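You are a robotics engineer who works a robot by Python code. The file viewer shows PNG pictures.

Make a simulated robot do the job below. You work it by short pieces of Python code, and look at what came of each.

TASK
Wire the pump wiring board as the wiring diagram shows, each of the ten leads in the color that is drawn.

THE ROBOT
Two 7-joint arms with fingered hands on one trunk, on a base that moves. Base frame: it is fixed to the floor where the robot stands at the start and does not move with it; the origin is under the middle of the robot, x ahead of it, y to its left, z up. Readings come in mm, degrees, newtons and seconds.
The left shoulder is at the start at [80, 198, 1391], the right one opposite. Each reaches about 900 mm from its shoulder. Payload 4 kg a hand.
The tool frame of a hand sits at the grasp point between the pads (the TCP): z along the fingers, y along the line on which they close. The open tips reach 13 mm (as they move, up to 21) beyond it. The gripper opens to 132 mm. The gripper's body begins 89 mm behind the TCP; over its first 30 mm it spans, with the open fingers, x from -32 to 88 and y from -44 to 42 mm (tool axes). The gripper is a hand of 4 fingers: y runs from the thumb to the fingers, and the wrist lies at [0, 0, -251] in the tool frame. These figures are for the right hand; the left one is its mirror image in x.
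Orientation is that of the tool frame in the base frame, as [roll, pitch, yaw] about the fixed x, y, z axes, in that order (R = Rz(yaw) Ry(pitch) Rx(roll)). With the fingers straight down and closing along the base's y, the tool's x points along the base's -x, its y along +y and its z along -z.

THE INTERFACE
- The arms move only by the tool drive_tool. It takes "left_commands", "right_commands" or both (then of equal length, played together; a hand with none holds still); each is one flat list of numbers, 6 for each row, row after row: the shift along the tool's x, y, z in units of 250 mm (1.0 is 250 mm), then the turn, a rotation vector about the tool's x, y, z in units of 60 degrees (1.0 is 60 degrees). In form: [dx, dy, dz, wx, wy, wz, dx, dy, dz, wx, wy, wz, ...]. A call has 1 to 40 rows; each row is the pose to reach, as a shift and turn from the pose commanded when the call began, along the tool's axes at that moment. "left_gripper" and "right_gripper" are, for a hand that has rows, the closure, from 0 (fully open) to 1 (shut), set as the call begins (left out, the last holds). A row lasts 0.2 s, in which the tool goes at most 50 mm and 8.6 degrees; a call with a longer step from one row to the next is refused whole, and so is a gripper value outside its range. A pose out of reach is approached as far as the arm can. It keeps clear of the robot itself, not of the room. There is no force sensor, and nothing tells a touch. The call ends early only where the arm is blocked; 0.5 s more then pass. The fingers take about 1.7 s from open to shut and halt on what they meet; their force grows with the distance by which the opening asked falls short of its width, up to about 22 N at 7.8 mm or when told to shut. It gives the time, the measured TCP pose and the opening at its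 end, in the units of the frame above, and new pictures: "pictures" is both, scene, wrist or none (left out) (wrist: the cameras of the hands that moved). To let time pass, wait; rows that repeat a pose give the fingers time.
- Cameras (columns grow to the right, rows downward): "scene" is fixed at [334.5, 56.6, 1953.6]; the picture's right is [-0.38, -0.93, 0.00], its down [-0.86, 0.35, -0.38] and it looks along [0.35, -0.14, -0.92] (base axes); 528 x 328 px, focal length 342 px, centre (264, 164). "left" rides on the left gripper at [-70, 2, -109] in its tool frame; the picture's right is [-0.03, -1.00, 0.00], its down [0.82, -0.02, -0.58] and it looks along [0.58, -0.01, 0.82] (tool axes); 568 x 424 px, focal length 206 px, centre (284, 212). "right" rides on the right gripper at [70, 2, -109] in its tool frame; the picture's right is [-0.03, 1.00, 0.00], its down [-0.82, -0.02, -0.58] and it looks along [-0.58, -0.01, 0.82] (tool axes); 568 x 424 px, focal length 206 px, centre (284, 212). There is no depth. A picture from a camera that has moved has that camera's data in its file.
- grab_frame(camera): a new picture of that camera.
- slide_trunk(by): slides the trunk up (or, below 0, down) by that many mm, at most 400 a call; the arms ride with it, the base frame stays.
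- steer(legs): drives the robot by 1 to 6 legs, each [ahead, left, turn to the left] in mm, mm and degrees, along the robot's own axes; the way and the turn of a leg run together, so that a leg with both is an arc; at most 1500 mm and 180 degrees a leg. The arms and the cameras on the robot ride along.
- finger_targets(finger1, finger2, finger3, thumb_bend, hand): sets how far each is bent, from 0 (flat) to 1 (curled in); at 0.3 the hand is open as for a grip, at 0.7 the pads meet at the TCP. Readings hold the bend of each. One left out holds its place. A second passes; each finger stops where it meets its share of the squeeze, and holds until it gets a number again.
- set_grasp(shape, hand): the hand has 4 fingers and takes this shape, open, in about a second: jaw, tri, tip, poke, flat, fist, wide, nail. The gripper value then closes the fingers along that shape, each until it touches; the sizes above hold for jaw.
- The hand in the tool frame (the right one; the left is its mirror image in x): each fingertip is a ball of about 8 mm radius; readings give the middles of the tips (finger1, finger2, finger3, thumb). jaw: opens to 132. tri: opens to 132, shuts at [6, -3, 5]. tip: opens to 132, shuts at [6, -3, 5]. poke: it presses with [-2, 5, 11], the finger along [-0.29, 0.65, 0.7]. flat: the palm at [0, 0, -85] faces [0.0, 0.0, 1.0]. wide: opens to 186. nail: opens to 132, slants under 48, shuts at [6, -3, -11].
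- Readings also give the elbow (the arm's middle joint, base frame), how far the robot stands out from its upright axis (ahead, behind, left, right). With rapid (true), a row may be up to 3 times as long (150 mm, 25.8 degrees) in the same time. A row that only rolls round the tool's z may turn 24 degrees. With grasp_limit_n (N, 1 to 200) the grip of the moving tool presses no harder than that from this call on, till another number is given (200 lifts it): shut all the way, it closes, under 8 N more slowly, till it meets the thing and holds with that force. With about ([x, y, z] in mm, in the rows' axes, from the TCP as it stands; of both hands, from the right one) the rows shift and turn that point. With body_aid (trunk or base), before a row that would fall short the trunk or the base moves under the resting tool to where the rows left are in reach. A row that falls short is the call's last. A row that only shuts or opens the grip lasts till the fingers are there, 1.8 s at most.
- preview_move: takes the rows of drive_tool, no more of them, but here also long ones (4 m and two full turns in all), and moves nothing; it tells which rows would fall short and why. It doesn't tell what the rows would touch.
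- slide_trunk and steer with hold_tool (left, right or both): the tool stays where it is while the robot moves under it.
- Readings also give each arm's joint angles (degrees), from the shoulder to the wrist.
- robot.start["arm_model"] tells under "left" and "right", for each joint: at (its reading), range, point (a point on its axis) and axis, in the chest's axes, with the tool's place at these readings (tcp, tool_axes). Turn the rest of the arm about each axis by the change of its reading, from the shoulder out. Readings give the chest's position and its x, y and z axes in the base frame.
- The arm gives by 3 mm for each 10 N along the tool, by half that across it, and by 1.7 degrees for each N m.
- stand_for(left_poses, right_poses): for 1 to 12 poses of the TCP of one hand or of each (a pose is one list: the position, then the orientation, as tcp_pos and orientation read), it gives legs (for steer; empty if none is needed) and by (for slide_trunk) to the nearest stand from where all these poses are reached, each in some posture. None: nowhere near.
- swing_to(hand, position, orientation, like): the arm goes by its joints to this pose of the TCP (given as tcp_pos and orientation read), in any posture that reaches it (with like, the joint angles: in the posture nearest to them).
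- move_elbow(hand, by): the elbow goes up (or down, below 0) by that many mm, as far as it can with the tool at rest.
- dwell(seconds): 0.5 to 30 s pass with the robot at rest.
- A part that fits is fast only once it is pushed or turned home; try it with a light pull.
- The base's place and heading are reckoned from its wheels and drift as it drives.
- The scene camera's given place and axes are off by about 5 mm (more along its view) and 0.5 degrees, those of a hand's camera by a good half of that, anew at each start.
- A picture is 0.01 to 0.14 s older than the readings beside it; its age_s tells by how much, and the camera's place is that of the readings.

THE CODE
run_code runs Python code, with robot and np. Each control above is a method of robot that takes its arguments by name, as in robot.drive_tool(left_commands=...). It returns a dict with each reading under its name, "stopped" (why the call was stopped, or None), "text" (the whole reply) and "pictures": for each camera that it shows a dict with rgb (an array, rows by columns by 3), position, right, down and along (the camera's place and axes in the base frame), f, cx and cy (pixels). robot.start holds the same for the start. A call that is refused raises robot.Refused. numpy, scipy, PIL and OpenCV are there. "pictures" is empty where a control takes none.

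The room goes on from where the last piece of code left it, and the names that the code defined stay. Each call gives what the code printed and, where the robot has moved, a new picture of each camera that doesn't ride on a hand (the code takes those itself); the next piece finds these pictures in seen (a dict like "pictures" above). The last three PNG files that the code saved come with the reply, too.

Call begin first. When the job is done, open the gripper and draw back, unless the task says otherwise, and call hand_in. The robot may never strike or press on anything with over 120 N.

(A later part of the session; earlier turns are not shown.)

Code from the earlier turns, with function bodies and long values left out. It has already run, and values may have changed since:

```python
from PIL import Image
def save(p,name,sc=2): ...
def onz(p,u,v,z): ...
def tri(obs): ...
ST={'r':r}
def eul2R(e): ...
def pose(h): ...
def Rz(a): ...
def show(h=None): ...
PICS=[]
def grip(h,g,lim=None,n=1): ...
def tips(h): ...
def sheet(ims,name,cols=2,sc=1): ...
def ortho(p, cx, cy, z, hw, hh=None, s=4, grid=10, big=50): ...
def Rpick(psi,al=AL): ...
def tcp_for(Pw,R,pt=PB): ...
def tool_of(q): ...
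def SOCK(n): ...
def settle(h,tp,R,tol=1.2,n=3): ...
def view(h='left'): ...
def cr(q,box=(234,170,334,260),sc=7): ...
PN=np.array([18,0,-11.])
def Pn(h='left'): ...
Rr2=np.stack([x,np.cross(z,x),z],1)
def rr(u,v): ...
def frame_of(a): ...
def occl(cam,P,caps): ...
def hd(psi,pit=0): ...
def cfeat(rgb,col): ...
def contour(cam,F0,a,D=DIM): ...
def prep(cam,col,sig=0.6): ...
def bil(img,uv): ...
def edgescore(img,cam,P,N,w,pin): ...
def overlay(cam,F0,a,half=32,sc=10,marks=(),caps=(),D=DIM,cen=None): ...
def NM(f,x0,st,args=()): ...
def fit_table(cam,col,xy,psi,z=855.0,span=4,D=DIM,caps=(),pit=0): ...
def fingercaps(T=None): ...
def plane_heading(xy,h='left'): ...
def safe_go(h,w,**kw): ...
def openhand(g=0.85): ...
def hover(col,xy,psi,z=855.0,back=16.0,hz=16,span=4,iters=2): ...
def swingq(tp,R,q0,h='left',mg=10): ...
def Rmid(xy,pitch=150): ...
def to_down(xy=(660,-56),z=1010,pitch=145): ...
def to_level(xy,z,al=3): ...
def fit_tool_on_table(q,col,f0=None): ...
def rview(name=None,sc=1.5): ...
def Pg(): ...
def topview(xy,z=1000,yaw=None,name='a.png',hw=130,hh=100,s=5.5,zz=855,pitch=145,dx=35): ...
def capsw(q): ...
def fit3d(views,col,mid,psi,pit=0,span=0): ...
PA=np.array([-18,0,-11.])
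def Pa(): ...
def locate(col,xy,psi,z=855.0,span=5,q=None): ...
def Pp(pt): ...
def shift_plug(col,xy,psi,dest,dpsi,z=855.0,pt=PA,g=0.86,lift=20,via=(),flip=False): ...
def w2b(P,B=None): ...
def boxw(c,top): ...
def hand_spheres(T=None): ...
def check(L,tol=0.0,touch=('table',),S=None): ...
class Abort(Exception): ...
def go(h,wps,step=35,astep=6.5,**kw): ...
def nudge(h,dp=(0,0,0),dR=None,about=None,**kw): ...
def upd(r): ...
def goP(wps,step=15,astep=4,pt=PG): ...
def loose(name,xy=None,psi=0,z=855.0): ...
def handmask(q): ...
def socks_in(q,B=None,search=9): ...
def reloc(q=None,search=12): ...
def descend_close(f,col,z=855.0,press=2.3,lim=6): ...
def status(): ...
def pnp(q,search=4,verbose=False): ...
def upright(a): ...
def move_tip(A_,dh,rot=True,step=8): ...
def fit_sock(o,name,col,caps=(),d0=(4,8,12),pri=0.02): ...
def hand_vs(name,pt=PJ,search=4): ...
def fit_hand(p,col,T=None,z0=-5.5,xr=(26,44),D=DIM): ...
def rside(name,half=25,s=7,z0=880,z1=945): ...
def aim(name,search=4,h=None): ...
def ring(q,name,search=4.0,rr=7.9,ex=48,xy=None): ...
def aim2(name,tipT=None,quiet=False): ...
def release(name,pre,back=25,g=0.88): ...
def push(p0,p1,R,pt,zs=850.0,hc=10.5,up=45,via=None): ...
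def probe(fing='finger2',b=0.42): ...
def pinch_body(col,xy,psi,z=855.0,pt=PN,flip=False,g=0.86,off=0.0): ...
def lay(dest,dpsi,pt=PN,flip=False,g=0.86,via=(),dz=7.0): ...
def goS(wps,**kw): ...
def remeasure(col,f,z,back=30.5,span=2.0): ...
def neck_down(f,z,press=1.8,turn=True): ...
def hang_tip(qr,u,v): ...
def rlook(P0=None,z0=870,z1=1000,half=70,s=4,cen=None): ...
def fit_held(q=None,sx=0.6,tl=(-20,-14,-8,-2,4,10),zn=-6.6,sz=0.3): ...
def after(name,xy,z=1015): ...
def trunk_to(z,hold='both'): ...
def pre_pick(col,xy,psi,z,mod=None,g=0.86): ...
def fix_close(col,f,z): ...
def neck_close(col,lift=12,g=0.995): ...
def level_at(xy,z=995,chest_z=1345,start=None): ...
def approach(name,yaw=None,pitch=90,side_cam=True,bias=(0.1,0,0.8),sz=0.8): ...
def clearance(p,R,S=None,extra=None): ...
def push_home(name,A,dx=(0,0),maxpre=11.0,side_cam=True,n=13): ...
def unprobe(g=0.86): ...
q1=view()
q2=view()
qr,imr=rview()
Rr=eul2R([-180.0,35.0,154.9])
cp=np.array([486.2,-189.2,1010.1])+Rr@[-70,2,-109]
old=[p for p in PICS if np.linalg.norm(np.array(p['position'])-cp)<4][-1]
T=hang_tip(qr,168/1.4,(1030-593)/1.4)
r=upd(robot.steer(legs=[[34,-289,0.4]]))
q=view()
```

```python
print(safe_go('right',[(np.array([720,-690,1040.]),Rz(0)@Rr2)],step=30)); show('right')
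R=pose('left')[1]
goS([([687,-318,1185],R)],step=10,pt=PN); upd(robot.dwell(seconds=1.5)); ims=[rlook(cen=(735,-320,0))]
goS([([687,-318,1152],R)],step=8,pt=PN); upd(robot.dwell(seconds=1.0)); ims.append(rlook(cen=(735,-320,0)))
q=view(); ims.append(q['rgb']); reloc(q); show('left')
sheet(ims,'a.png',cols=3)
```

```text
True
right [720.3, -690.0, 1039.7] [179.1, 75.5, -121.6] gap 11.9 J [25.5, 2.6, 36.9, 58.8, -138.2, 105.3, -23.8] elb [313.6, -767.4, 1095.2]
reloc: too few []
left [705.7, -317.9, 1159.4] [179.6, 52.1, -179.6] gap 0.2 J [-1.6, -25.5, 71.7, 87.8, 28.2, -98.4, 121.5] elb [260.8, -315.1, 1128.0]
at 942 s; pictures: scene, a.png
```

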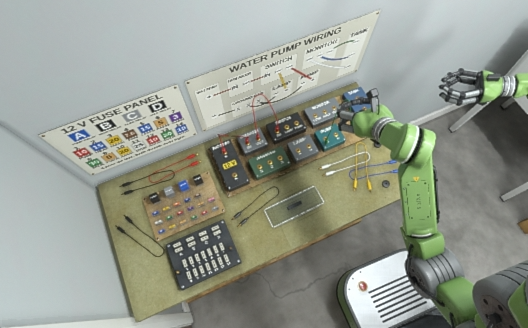

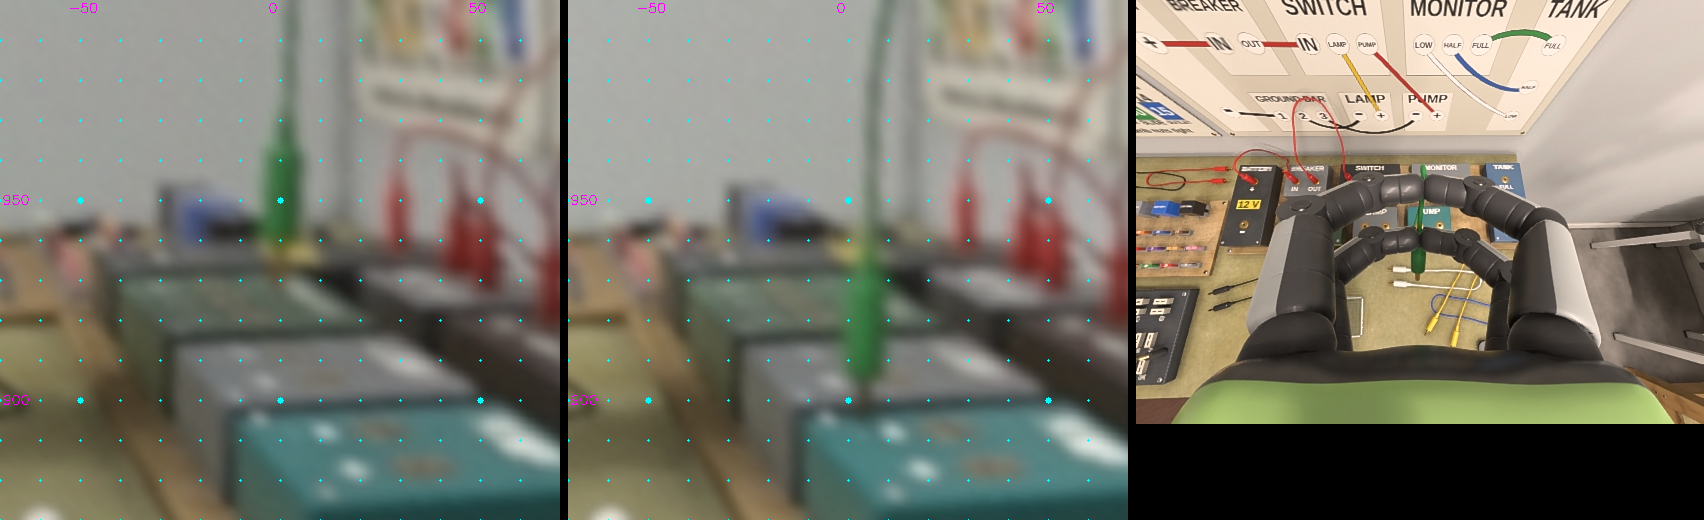

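```python
def draw(pts,pit):
    for k in range(0,len(pts),2): goP([(p_,Rmid(p_[:2],a_)) for p_,a_ in list(zip(pts,pit))[k:k+2]],step=9,astep=3.5,pt=PN)
draw([[690,-320,1144],[716,-333,1134],[750,-352,1102],[772,-372,1058],[790,-392,1005]],[127,124,117,106,93]); show('left')
upd(robot.dwell(seconds=0.5)); ims=[rlook(cen=(755,-335,0))]
q=view(); reloc(q); o=fit_held(q,sx=1.2,sz=0.8); ims+=[o['im'],q['rgb']]
sheet(ims,'a.png',cols=3)
```

```text
left [803.2, -396.1, 1022.6] [-178.5, 87.1, 173.8] gap 0.2 J [-8.0, -10.4, 30.6, 72.1, -1.1, -6.0, 94.2] elb [245.0, -319.8, 1059.7]
reloc: too few ['MHALF']
held: front,y,tilt,yaw,z [50.38 -0.47 -3.28  1.1  -6.32] tip [62.3   0.38 -8.86] 46.3
at 948 s; pictures: scene, a.png
```

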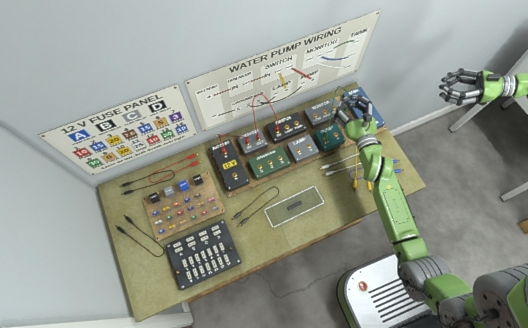

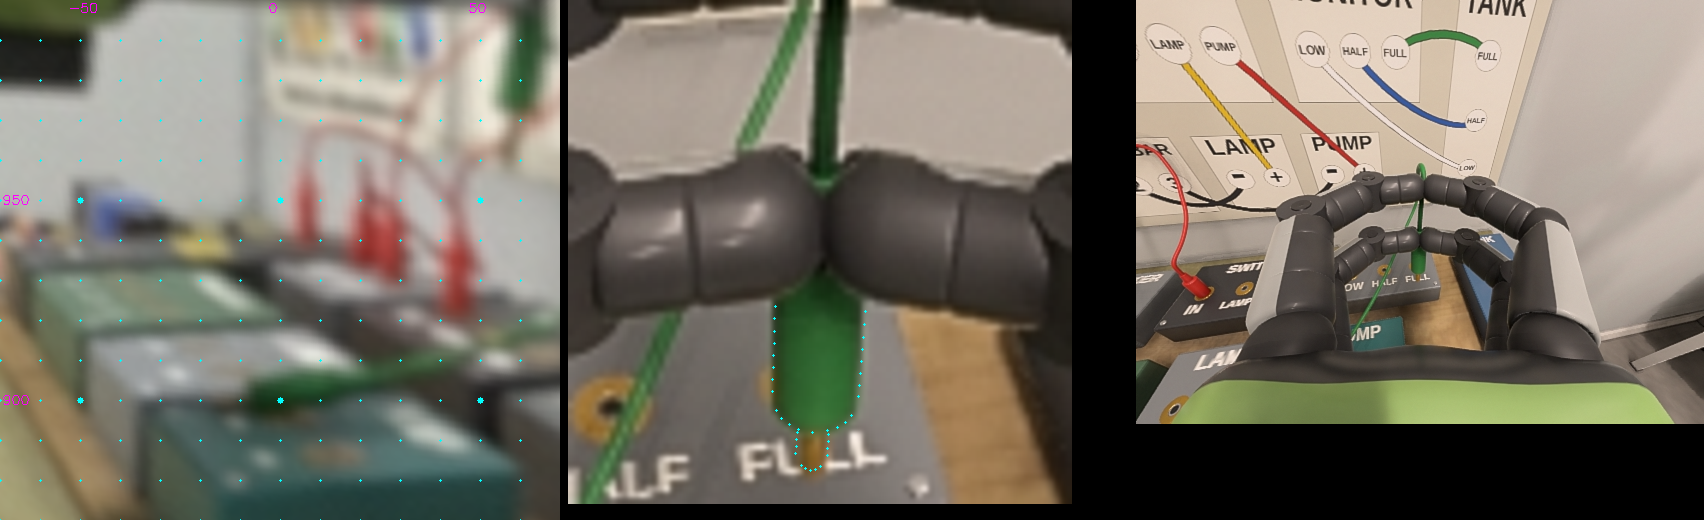

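```python
def reloc1(q,search=9):
    S_=socks_in(q,search=search)
    if not S_: print('none'); return
    d=np.median([(v-SOCK(k))[:2] for k,v in S_.items()],axis=0); ST['B']=np.array(ST['B'])+[d[0],d[1],0]; print('shift',list(S_),d,ST['B'])
reloc1(q)
print(safe_go('right',[(np.array([785,-575,998.]),Rr2)],step=25)); show('right')
A=approach('MFULL',pitch=92)
```

```text
shift ['MHALF'] [-2.02  4.55] [834.91  22.1    2.79]
pose err [-3.5  1.8 -2.1] 0.5 []
True
right [781.5, -573.2, 995.9] [-179.6, 75.7, -120.1] gap 11.9 J [9.4, 11.7, 29.0, 48.3, -128.3, 81.9, -19.4] elb [356.4, -735.6, 1103.9]
clear at home [(17.4, 'pump', [26.0, 18.0, -90.0]), (20.9, 'mon', [18.0, 44.0, -47.0]), (29.4, 'tank', [18.0, -44.0, -47.0])]
left [864.5, -402.0, 968.2] [172.8, 88.0, 165.0] gap 0.2 J [-7.7, 10.0, 17.2, 51.8, -3.7, 10.6, 88.1] elb [322.1, -331.7, 1069.8]
held: front,y,tilt,yaw,z [50.14 -0.27 -5.7   0.54 -5.85] tip [ 61.92   0.15 -10.24] 43.9
AIM MFULL ring [-0.5 -0.8] 50 | tip err [2.2 0.1] h 14.9 | neck err [-2.2  1.3] h 58.8
AIM MFULL ring [ 0.8 -1.3] 52 | tip err [ 0.6 -0.7] h 10.0 | neck err [-3.6  0.5] h 53.9
AIM MFULL ring [ 1.8 -0. ] 50 | tip err [1.1 1. ] h 3.1 | neck err [-3.2  2.2] h 47.0
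AIM MFULL ring [ 2.7 -0.1] 50 | tip err [-0.2 -0.5] h 4.7 | neck err [-4.5  0.7] h 48.6
at 957 s; pictures: scene, a.png
```

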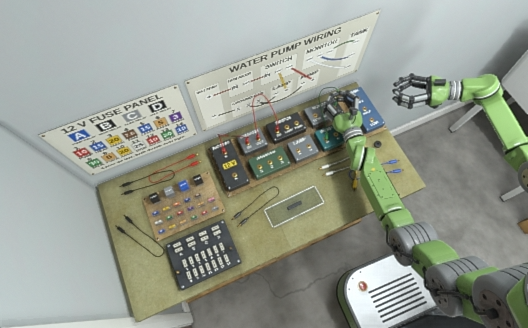

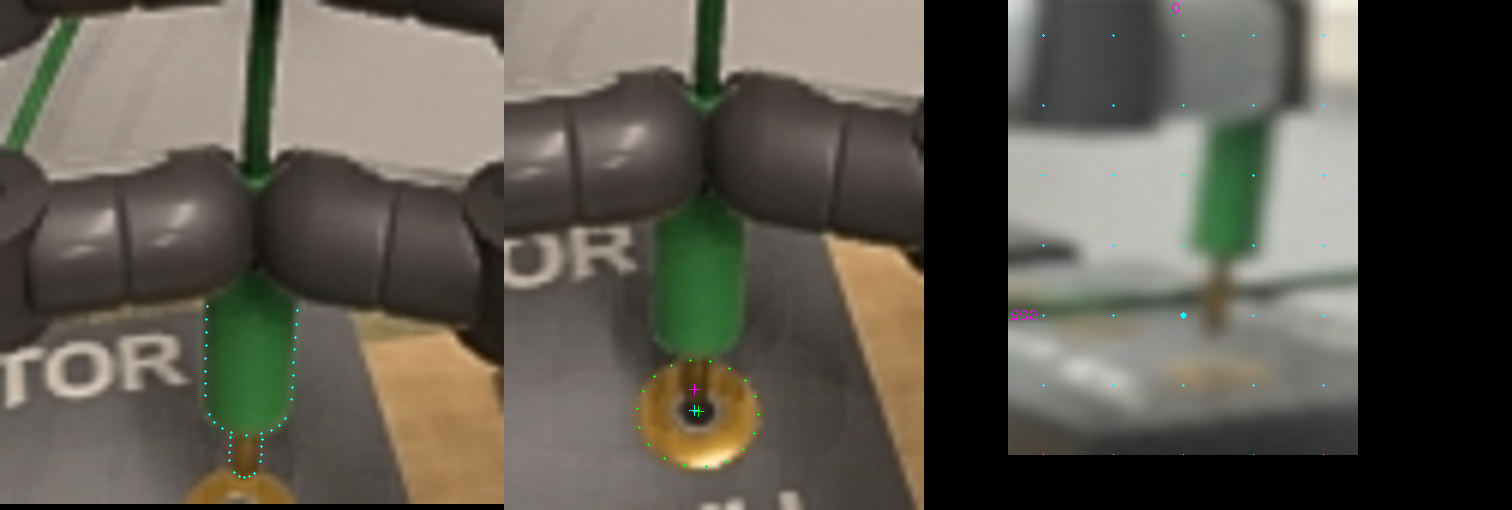

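```python
A=push_home('MFULL',A,dx=(0.4,0))
if A['ok']:
    im,q=after('MFULL',(700,-340)); reloc(q); show('left')
    sheet([im,ortho(q,800,-380,893,150,110,3.5)],'b.png')
```

```text
k 0 depth 1.5 neck h 42.4 pre 0.5 neck err [-5.5  1.1]
k 1 depth 2.5 neck h 41.4 pre 2.5 neck err [-5.   1.6]
k 2 depth 5.4 neck h 38.5 pre 2.6 neck err [-4.9  1.2]
k 3 depth 5.6 neck h 38.3 pre 5.4 neck err [-2.8  0. ]
k 4 depth 8.1 neck h 35.8 pre 5.9 neck err [-1.3 -0.1]
k 5 depth 8.7 neck h 35.2 pre 8.3 neck err [-1.2  0.2]
k 6 depth 12.0 neck h 31.9 pre 7.7 neck err [ 0.9 -0.2]
k 7 depth 13.9 neck h 30.0 pre 8.8 neck err [-0.5  0.1]
k 8 depth 12.4 neck h 31.5 pre 12.5 neck err [0.7 0.2]
k 9 depth 12.5 neck h 31.4 pre 12.4 neck err [0.6 0.2]
HOME
swing [  -3.  -11.   50.   81.   32. -103.  122.] -> [-3.4, -13.0, 53.9, 78.2, 31.2, -101.2, 121.5]
reloc 11 B [835.69  20.45   2.77] shift [ 0.78 -1.64 -0.03] med res 0.05
left [718.1, -341.7, 1021.0] [179.9, 34.9, 176.8] gap 16.5 J [-3.4, -12.9, 54.0, 78.1, 31.2, -101.2, 121.5] elb [286.3, -316.5, 1112.1]
at 975 s; pictures: scene, a.png
```

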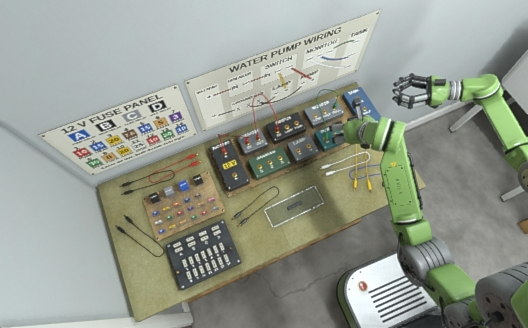

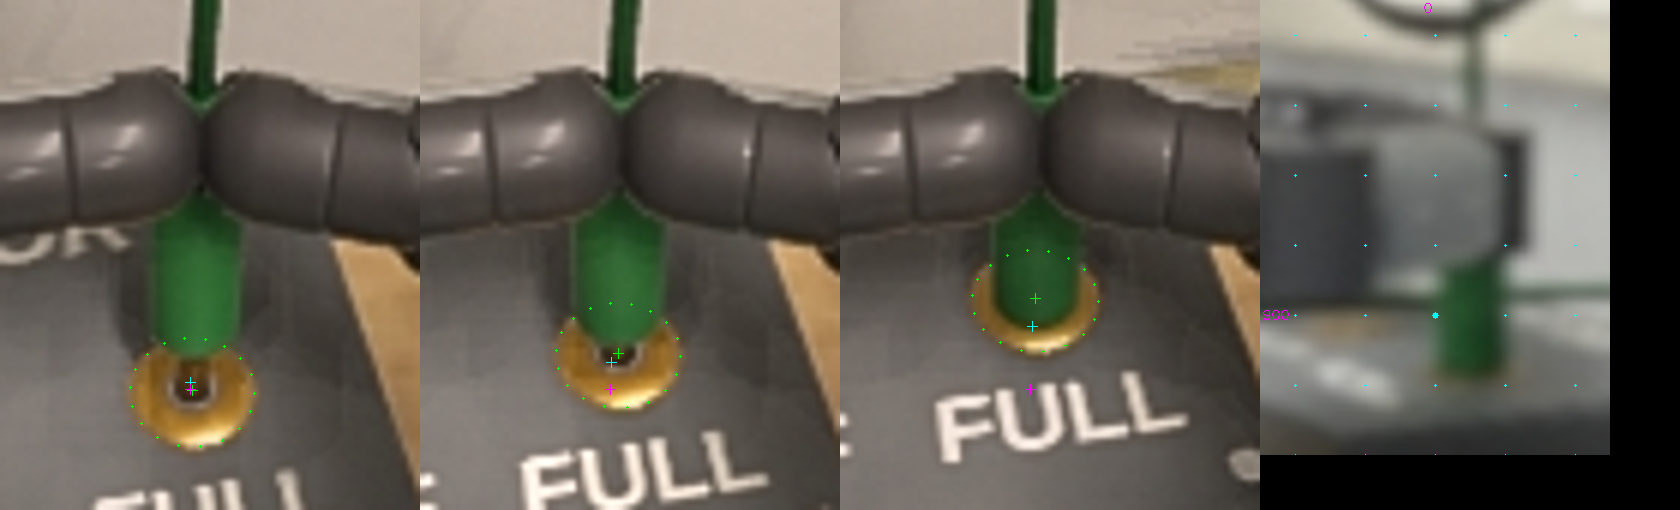

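```python
sheet([im,ortho(q,800,-380,893,150,110,3.5)],'c.png')
```

```text
at 975 s; pictures: none, as the robot has not moved
```

```python
def sheet(ims,name,cols=2,sc=1):
    ims=[np.asarray(i).astype(np.uint8) for i in ims]; rows=[ims[i:i+cols] for i in range(0,len(ims),cols)]
    W=max(sum(i.shape[1] for i in r) for r in rows); H=sum(max(i.shape[0] for i in r) for r in rows); S_=np.zeros((H,W,3),np.uint8); y=0
    for r in rows:
        x=0
        for i in r: S_[y:y+i.shape[0],x:x+i.shape[1]]=i; x+=i.shape[1]
        y+=max(i.shape[0] for i in r)
    sc=min(sc,1900/W,1900/H); im=Image.fromarray(S_); im.resize((int(W*sc),int(H*sc)),Image.BICUBIC).save(name)
sheet([im,ortho(q,810,-380,893,130,100,3.5)],'c.png')
```

```text
at 975 s; pictures: c.png
```

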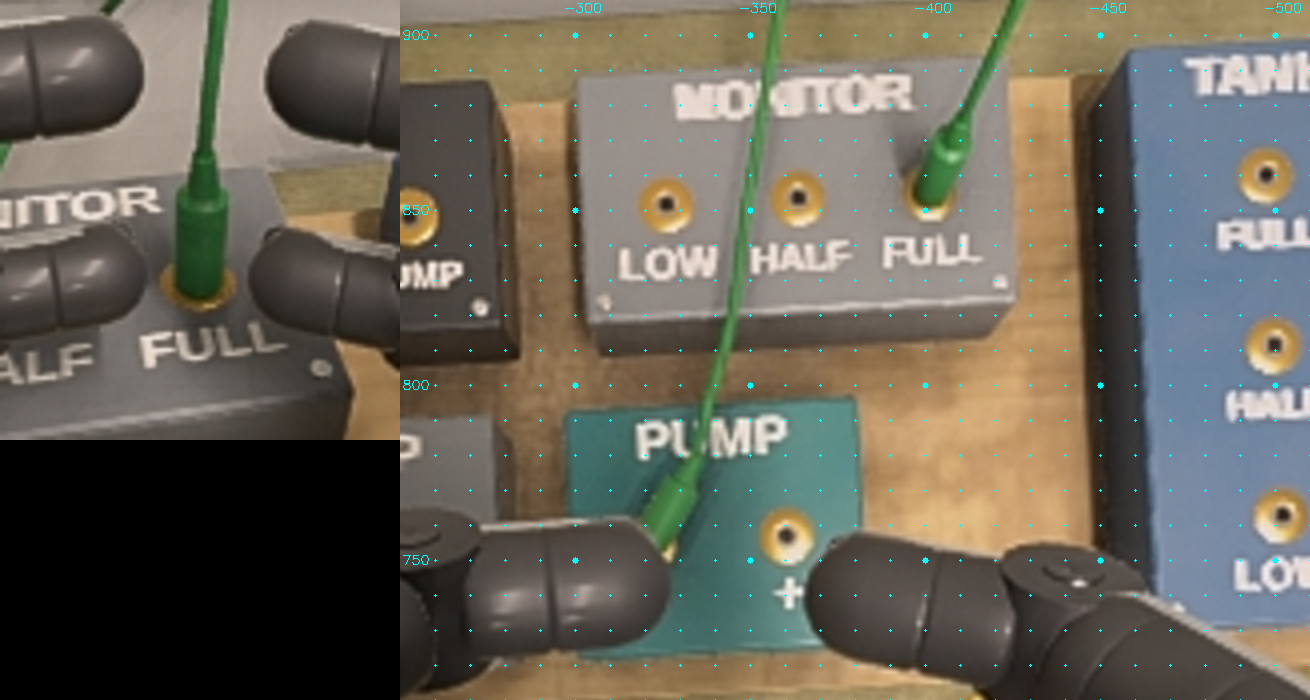

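```python
trunk_to(1300)
f=pre_pick('green',(763,-327),150,895.3,('pump','mon'))
sheet([f['im0'],f['im']],'a.png')
```

```text
chest z 1304.4
pose err [ 0.89 -0.25 -3.7 ] 0.1 []
fit [ 761.91 -325.64  895.3 ] 150.7 score 23.1 err [-2.24  3.89] 0.8
fit [ 762.46 -324.84  895.3 ] 151.8 score 24.0 err [1.65 0.84] 1.0
down [ 778.8  -330.93  897.33]
fit [ 760.3  -323.05  895.3 ] 150.7 score 22.0 err [-2.84 -0.29] -0.1
left [794.5, -339.7, 886.3] [180.0, -0.1, 150.8] gap 16.5 J [-2.8, 50.5, 16.8, 24.5, 36.5, -112.0, 100.1] elb [486.5, -326.8, 1168.9]
at 985 s; pictures: scene, a.png
```

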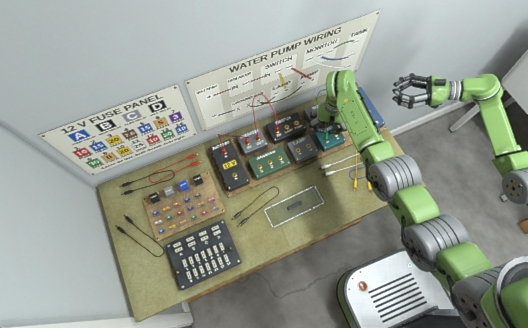

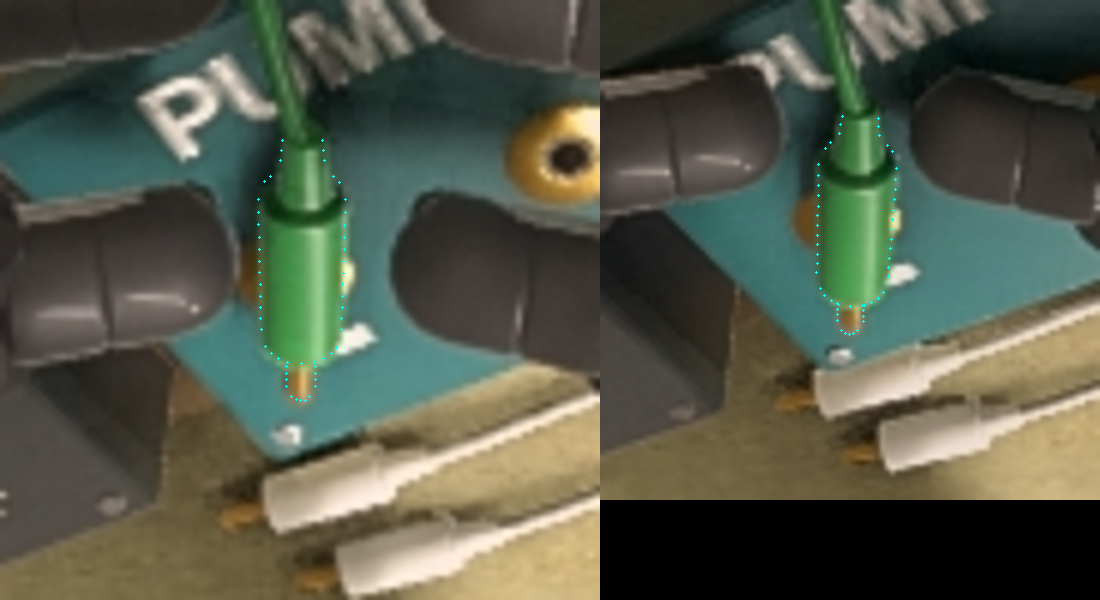

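```python
f['err']=f['err']*0.6
fix_close('green',f,895.3); im0=np.array(Image.open('a.png'))
print(safe_go('right',[(np.array([790,-675,998.]),Rr2)],step=25)); show('right')
level_at((800,-480),chest_z=1370)
o=fit_held(sx=1.2,sz=0.8); sheet([im0,o['im'],o['q']['rgb']],'a.png',cols=1,sc=0.8)
```

```text
fit [ 762.56 -324.77  895.3 ] 151.5 score 23.3 err [ 0.44 -0.29] 0.6
nail 0.5 [0.75, 0.75, 0.75, 0.62] [[-18.6, 6.7, -9.1], [18.5, 8.1, -11.3], [18.0, -8.5, -10.8], [-18.1, -7.8, -9.2]]
nail 0.5 [0.75, 0.75, 0.75, 0.84] [[-18.6, 6.6, -10.5], [18.5, 8.1, -11.3], [17.3, -7.2, -11.7], [-18.4, -6.6, -10.2]]
held: front,y,tilt,yaw,z [50.9   0.44 -3.65 -1.61 -6.65] tip [62.79 -0.82 -9.51] 46.0
True
right [790.1, -677.4, 997.3] [-179.4, 75.9, -120.4] gap 11.9 J [20.9, 20.0, 23.0, 56.9, -136.3, 99.2, -18.5] elb [374.0, -777.6, 1046.3]
chest z 1366.9
left [811.4, -482.6, 1014.7] [180.0, 88.2, 164.3] gap 0.5 J [-15.3, -3.0, 24.9, 69.0, 8.0, -3.0, 83.5] elb [273.9, -336.4, 1053.5]
nail 0.5 [0.75, 0.75, 0.75, 0.62] [[-18.6, 6.6, -10.5], [17.6, 7.9, -11.7], [18.0, -7.4, -12.8], [-18.4, -6.6, -10.2]]
held: front,y,tilt,yaw,z [50.83 -0.23 -4.53  0.13 -6.69] tip [ 62.69  -0.13 -10.23] 42.4
at 1002 s; pictures: scene, a.png
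```

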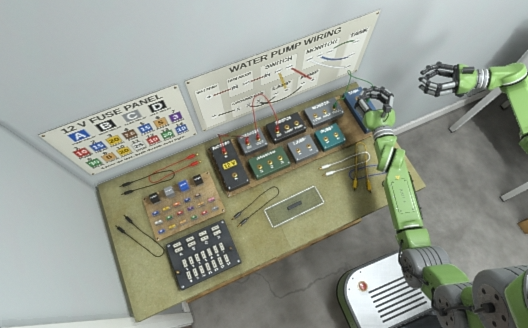

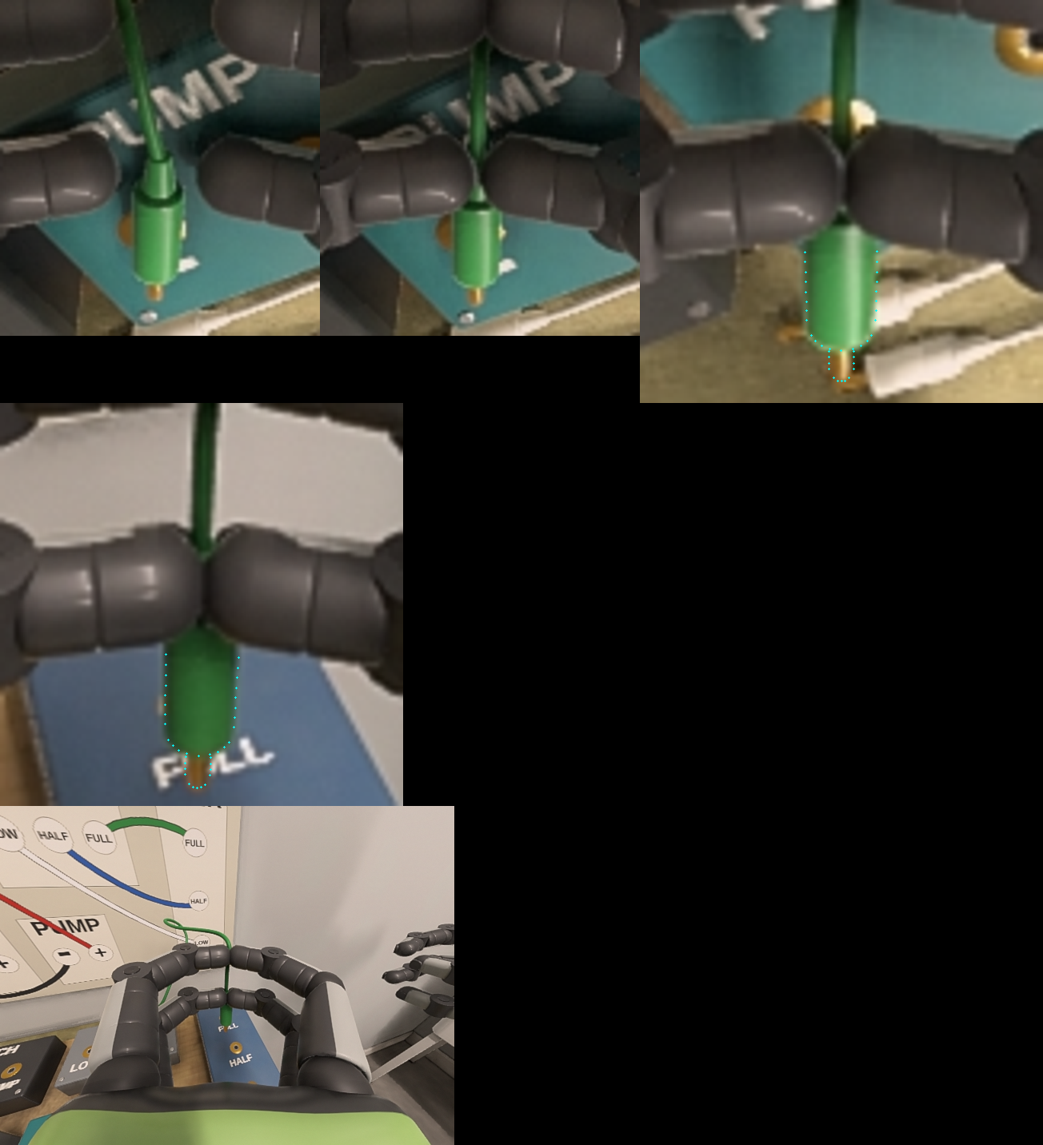

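```python
A=approach('TFULL',pitch=91)
```

```text
clear at home [(16.0, 'tank', [26.0, -37.0, -90.0]), (22.4, 'mon', [18.0, 46.0, -65.0]), (31.7, 'plug MFULL', [18.0, 45.0, -47.0])]
left [872.1, -501.2, 968.2] [179.7, 88.6, 164.1] gap 0.5 J [-15.6, 18.1, 9.9, 51.3, -3.4, 11.0, 87.9] elb [345.5, -355.0, 1067.4]
held: front,y,tilt,yaw,z [50.21 -0.09 -7.6  -0.41 -6.17] tip [ 61.82  -0.41 -12.02] 39.3
AIM TFULL ring [-0.7  1. ] 64 | tip err [1.9 0.9] h 14.7 | neck err [-3.8  2.1] h 58.5
AIM TFULL ring [0.5 0.6] 62 | tip err [0.2 0.4] h 10.0 | neck err [-5.6  1.6] h 53.8
AIM TFULL ring [0.8 1.5] 63 | tip err [0.4 0.6] h 3.3 | neck err [-5.3  1.9] h 47.1
at 1007 s; pictures: scene, a.png
```

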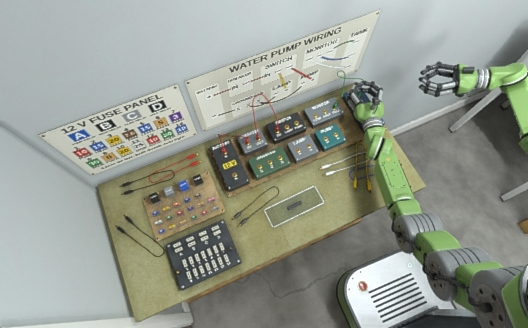

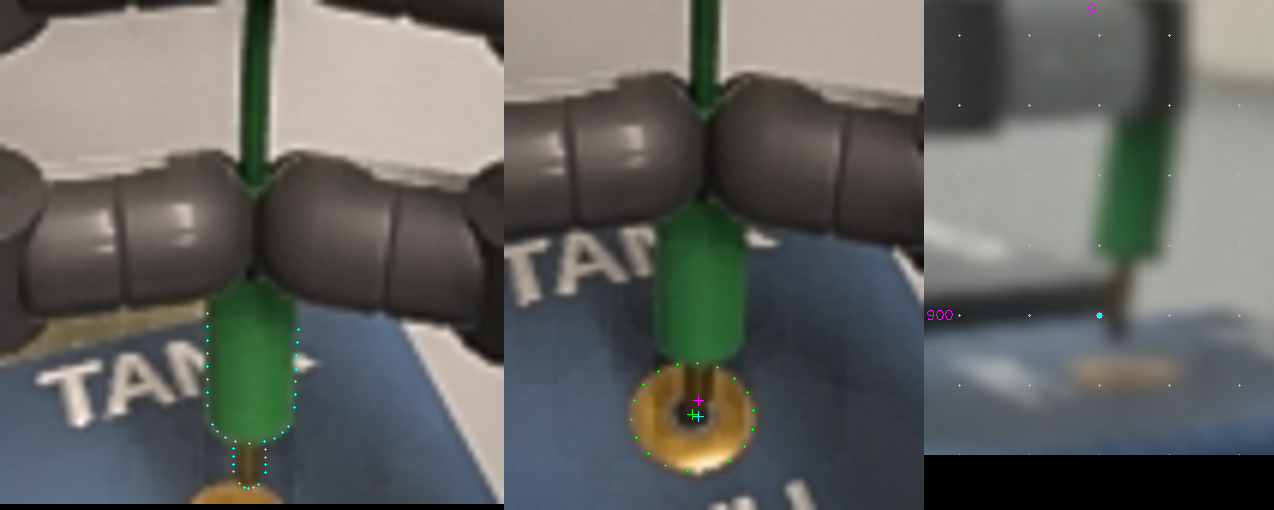

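```python
A=push_home('TFULL',A,dx=(1.1,-0.3))
if A['ok']:
    im,q=after('TFULL',(660,-420),z=1020); show('left')
    sheet([im,q['rgb']],'b.png')
    q=topview((620,-410),z=1010,name='c.png',hw=150,hh=110,s=5,dx=75)
```

```text
AIM TFULL ring [-0.8  0.6] 64 | tip err [-0.8  0.6] h 2.5 | neck err [-6.6  1.9] h 46.3
k 0 depth -0.0 neck h 43.8 pre 2.0 neck err [-5.8  2.1]
k 1 depth 3.3 neck h 40.5 pre 1.7 neck err [-6.1  1.9]
k 2 depth 4.9 neck h 38.9 pre 3.1 neck err [-4.3  1. ]
k 3 depth 6.2 neck h 37.6 pre 4.8 neck err [-2.3 -0.2]
k 4 depth 8.5 neck h 35.3 pre 5.5 neck err [-2.3  0.2]
k 5 depth 9.0 neck h 34.8 pre 8.0 neck err [-1.5  0.4]
k 6 depth 13.9 neck h 29.9 pre 6.1 neck err [-0.6  0.2]
k 7 depth 13.3 neck h 30.5 pre 9.7 neck err [-0.1  0.2]
k 8 depth 13.4 neck h 30.4 pre 10.9 neck err [-0.2  0.3]
HOME
swing [ -13.  -17.   54.   86.   34. -107.  124.] -> [-13.2, -19.0, 58.1, 83.7, 33.5, -106.0, 123.4]
left [676.7, -424.5, 1025.4] [179.8, 35.2, 166.7] gap 16.7 J [-13.2, -19.0, 58.1, 83.6, 33.5, -106.0, 123.5] elb [265.0, -327.5, 1097.9]
at 1028 s; pictures: scene, a.png, b.png, c.png
```

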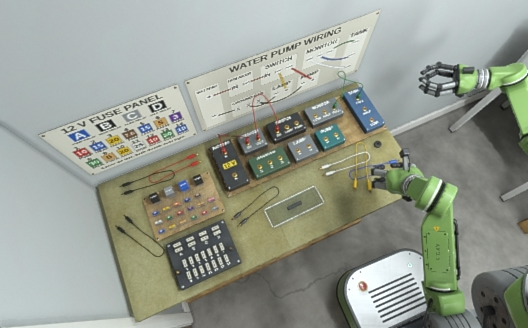

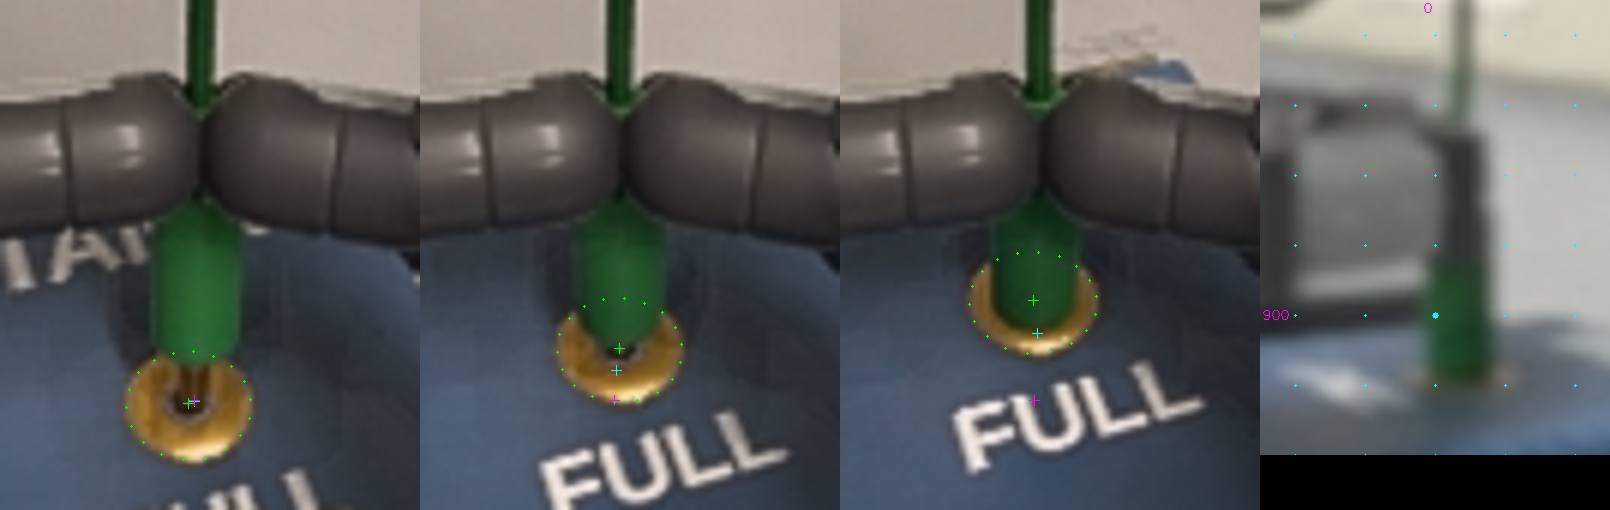

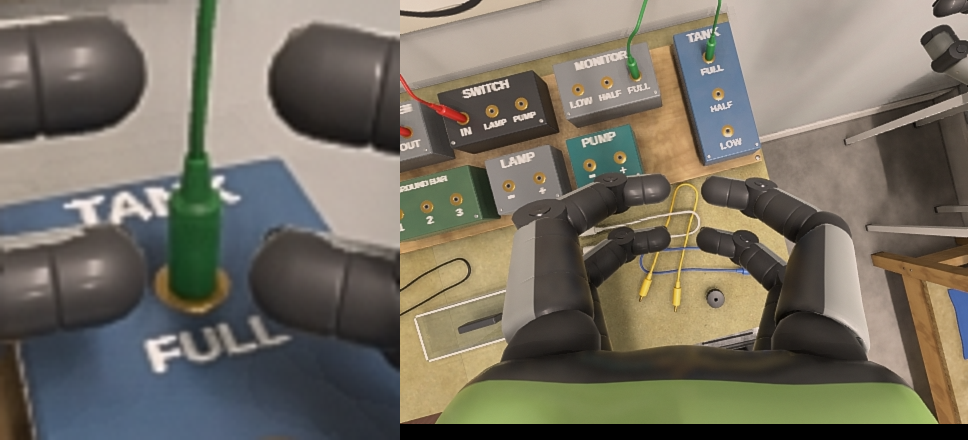

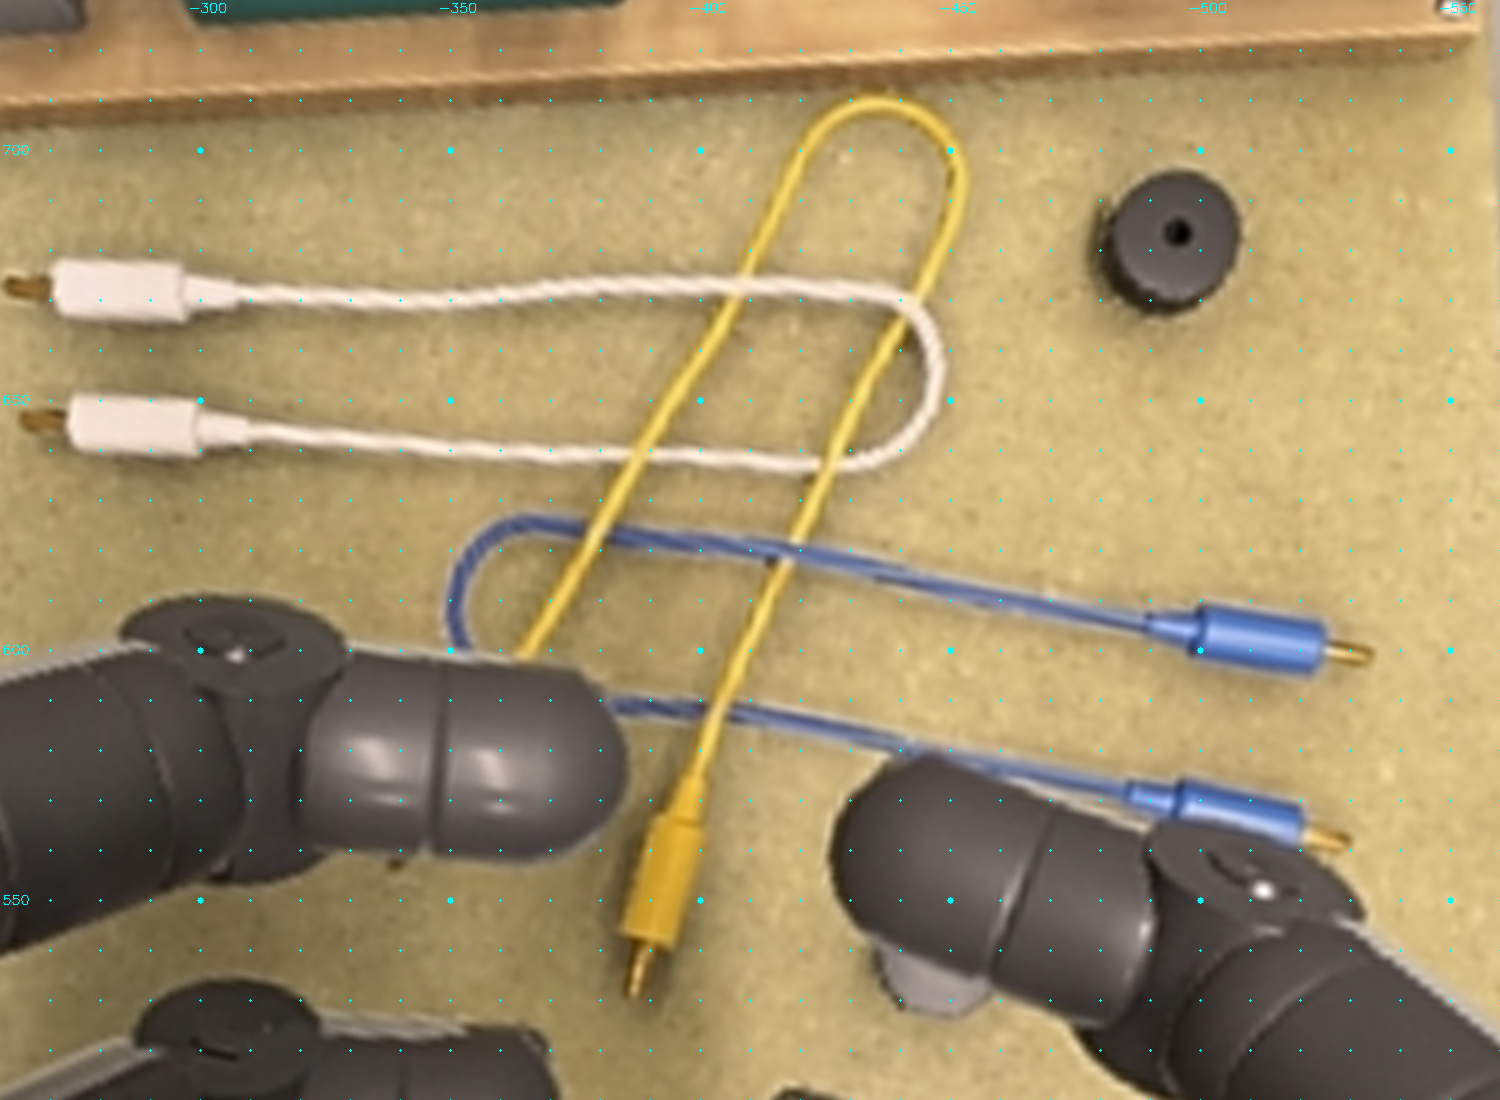

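```python
def pinch_body(col,xy,psi,z=855.0,pt=PN,flip=False,off=0.0,dpsi=0.0,minscore=22):
    R=Rpick(psi+dpsi+(180 if flip else 0),0); Pt=np.array([xy[0],xy[1],z+35])
    goP([(Pt+[0,0,25],R),(Pt,R)],step=20,pt=pt); settle('left',tcp_for(Pt,R,pt),R)
    f=locate(col,xy,psi,z); im=overlay(f['q'],f['F'],f['a'],40,5)
    if f['score']<minscore: print('bad fit'); Image.fromarray(im).save('a.png'); raise Abort()
    e=f['mid']+f['a']*off-(lambda t:t[0]+t[1]@pt)(tool_of(f['q'])); d=(f['psi']-psi+180)%360-180
    nudge('left',[e[0],e[1],-20],Rz(d),pt,hold=1); nudge('left',[0,0,z+0.8-Pp(pt)[2]],step=4,hold=2); print('down',Pp(pt))
    im1=cr(view(),(214,130,354,290),3)
    grip('left',0.98,7); upd(robot.dwell(seconds=0.7)); tips('left')
    nudge('left',[0,0,14],step=5,hold=1); grip('left',0.98,14); upd(robot.dwell(seconds=0.5)); tips('left')
    return im,im1,cr(view(),(214,130,354,290),3)
openhand(0.86)
ims=pinch_body('yellow',(578,-352),150,pt=PA,off=3,dpsi=-12,minscore=15)
sheet(ims,'a.png',cols=3); show('left')
```

```text
pose err [ 4.08 -0.84  1.3 ] 0.5 []
loc [ 575.75 -349.67  855.  ] 148.1 30.7
down [ 573.67 -348.15  856.53]
nail 6.3 [0.74, 0.76, 0.76, 0.58] [[-18.3, 11.2, -12.2], [17.9, 6.1, -13.2], [17.3, -6.0, -13.8], [-19.7, -10.4, -11.5]]
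nail 4.0 [0.73, 0.76, 0.76, 0.58] [[-17.7, 11.0, -10.5], [18.2, 6.8, -13.1], [17.5, -7.1, -12.8], [-19.1, -11.7, -11.0]]
left [560.6, -333.8, 858.8] [179.9, 0.0, 136.5] gap 4.0 J [-3.6, -20.1, 53.2, 68.4, 44.6, -126.3, 94.6] elb [251.7, -315.5, 1086.8]
at 1041 s; pictures: scene, a.png
```

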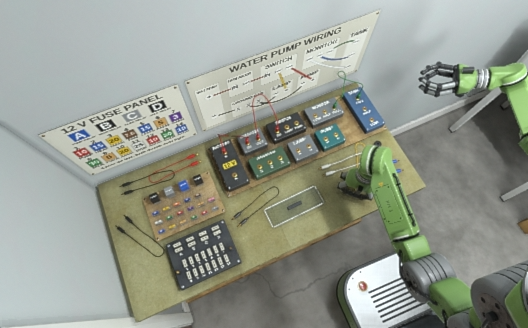

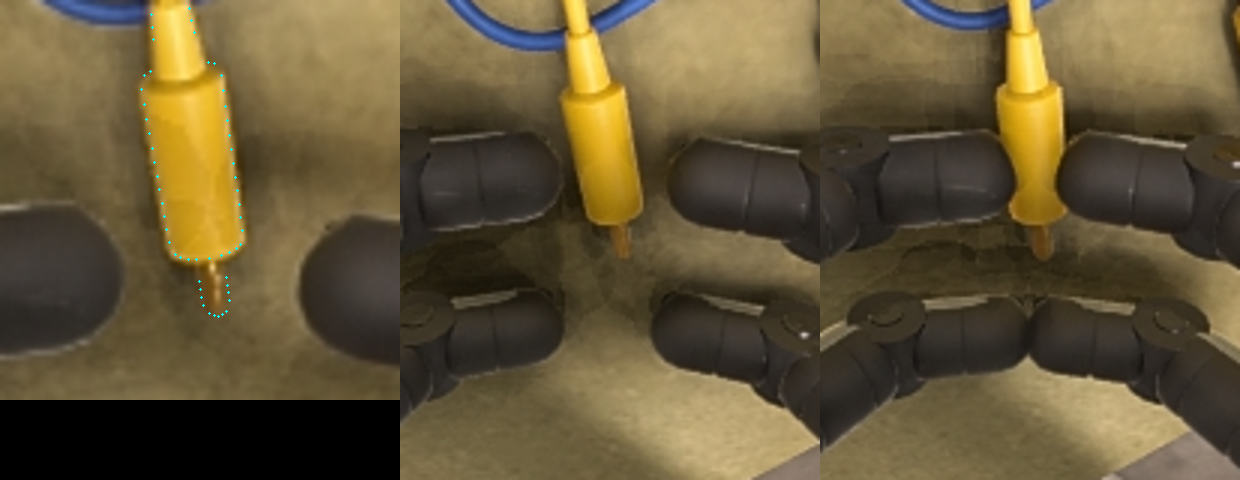

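```python
Rd=Rpick(127,0)
goP([([545,-297,870],Rd)],step=8,pt=PA); show('left')
nudge('left',[0,0,855+5-Pp(PA)[2]],step=3,hold=1); print('laid',Pp(PA))
grip('left',0.86,200); upd(robot.dwell(seconds=0.5)); nudge('left',[0,0,35],step=8)
goP([([560,-330,960],Rpick(140,-10))],step=15,pt=PN); upd(robot.dwell(seconds=0.5)); show('left')
q=view(); Image.fromarray(ortho(q,610,-390,853,140,110,4)).save('a.png')
```

```text
left [535.8, -283.8, 859.4] [-179.9, 0.3, 126.8] gap 4.4 J [4.7, -24.3, 52.2, 74.8, 46.3, -128.3, 78.1] elb [231.2, -306.3, 1082.0]
laid [ 545.66 -298.08  859.06]
left [576.8, -344.0, 954.0] [180.0, 10.1, 139.9] gap 17.3 J [-0.7, -27.9, 68.9, 73.0, 56.7, -134.5, 102.9] elb [249.0, -311.7, 1111.5]
at 1049 s; pictures: scene, a.png
```

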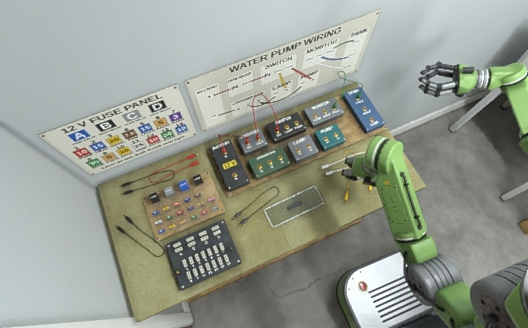

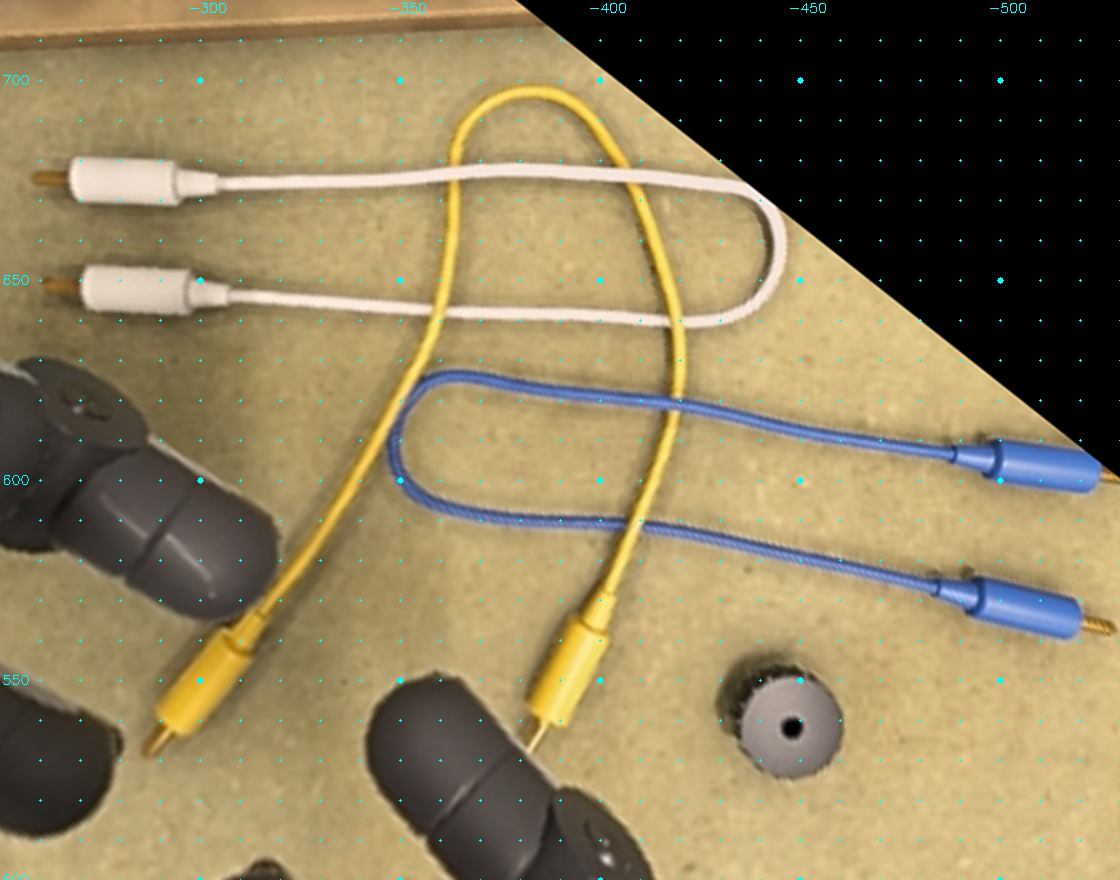

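```python
def pre_pick(col,xy,psi,z,mod=None,g=0.86,minscore=18):
    ST['touch']=('table',) if mod is None else ('table',)+tuple(mod)
    if abs(ST['r']['left_finger_gap']-18)>4 or ST['r']['left_shape']!='nail': openhand(g)
    f=hover(col,xy,psi,z=z,back=30.5)
    if f is None: raise Abort()
    if f['score']<minscore: Image.fromarray(f['im']).save('a.png'); print('bad fit'); raise Abort()
    im=f['im']; neck_down(f,z); f=remeasure(col,f,z); show('left'); f['im0']=im
    return f
f=pre_pick('yellow',(548,-301),136,855.2)
sheet([f['im0'],f['im']],'b.png')
if f['score']>18 and np.linalg.norm(f['err'][:2])<3.5:
    f['err']=f['err']*0.7; fix_close('yellow',f,855.2)
    goP([([535,-260,895],Rpick(128,0)),([525,-205,905],Rpick(120,0))],step=8,astep=4,pt=PN); show('left')
    upd(robot.dwell(seconds=0.5)); q=view(); save(q,'c.png',1.6)
```

```text
fit [ 549.7  -302.56  855.2 ] 138.5 score 32.3 err [ 2.26 -1.49] 2.7
fit [ 549.86 -304.38  855.2 ] 139.0 score 32.8 err [0.7  0.09] 0.5
down [ 567.17 -314.21  857.47]
fit [ 549.89 -303.94  855.2 ] 138.4 score 28.8 err [-1.68 -0.29] -0.1
left [580.7, -326.2, 846.6] [179.9, 0.4, 138.4] gap 17.9 J [-2.2, -16.5, 52.7, 63.0, 42.4, -122.2, 92.8] elb [269.2, -315.9, 1084.3]
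nail 0.0 [0.75, 0.75, 0.74, 0.85] [[-17.8, 6.0, -10.5], [18.1, 7.8, -11.3], [18.2, -7.5, -11.0], [-19.0, -6.4, -11.7]]
nail 0.0 [0.75, 0.75, 0.75, 0.85] [[-17.2, 5.8, -10.0], [18.5, 6.7, -11.4], [18.3, -6.9, -11.4], [-19.0, -6.4, -11.7]]
held: front,y,tilt,yaw,z [50.34 -0.05 -0.82  2.52 -6.59] tip [62.29  1.9  -7.23] 30.6
left [534.1, -220.6, 895.9] [-179.6, -0.1, 120.3] gap 0.0 J [14.9, -25.1, 60.3, 72.3, 52.3, -137.6, 67.6] elb [241.0, -299.2, 1089.4]
at 1066 s; pictures: scene, b.png, a.png, c.png
```

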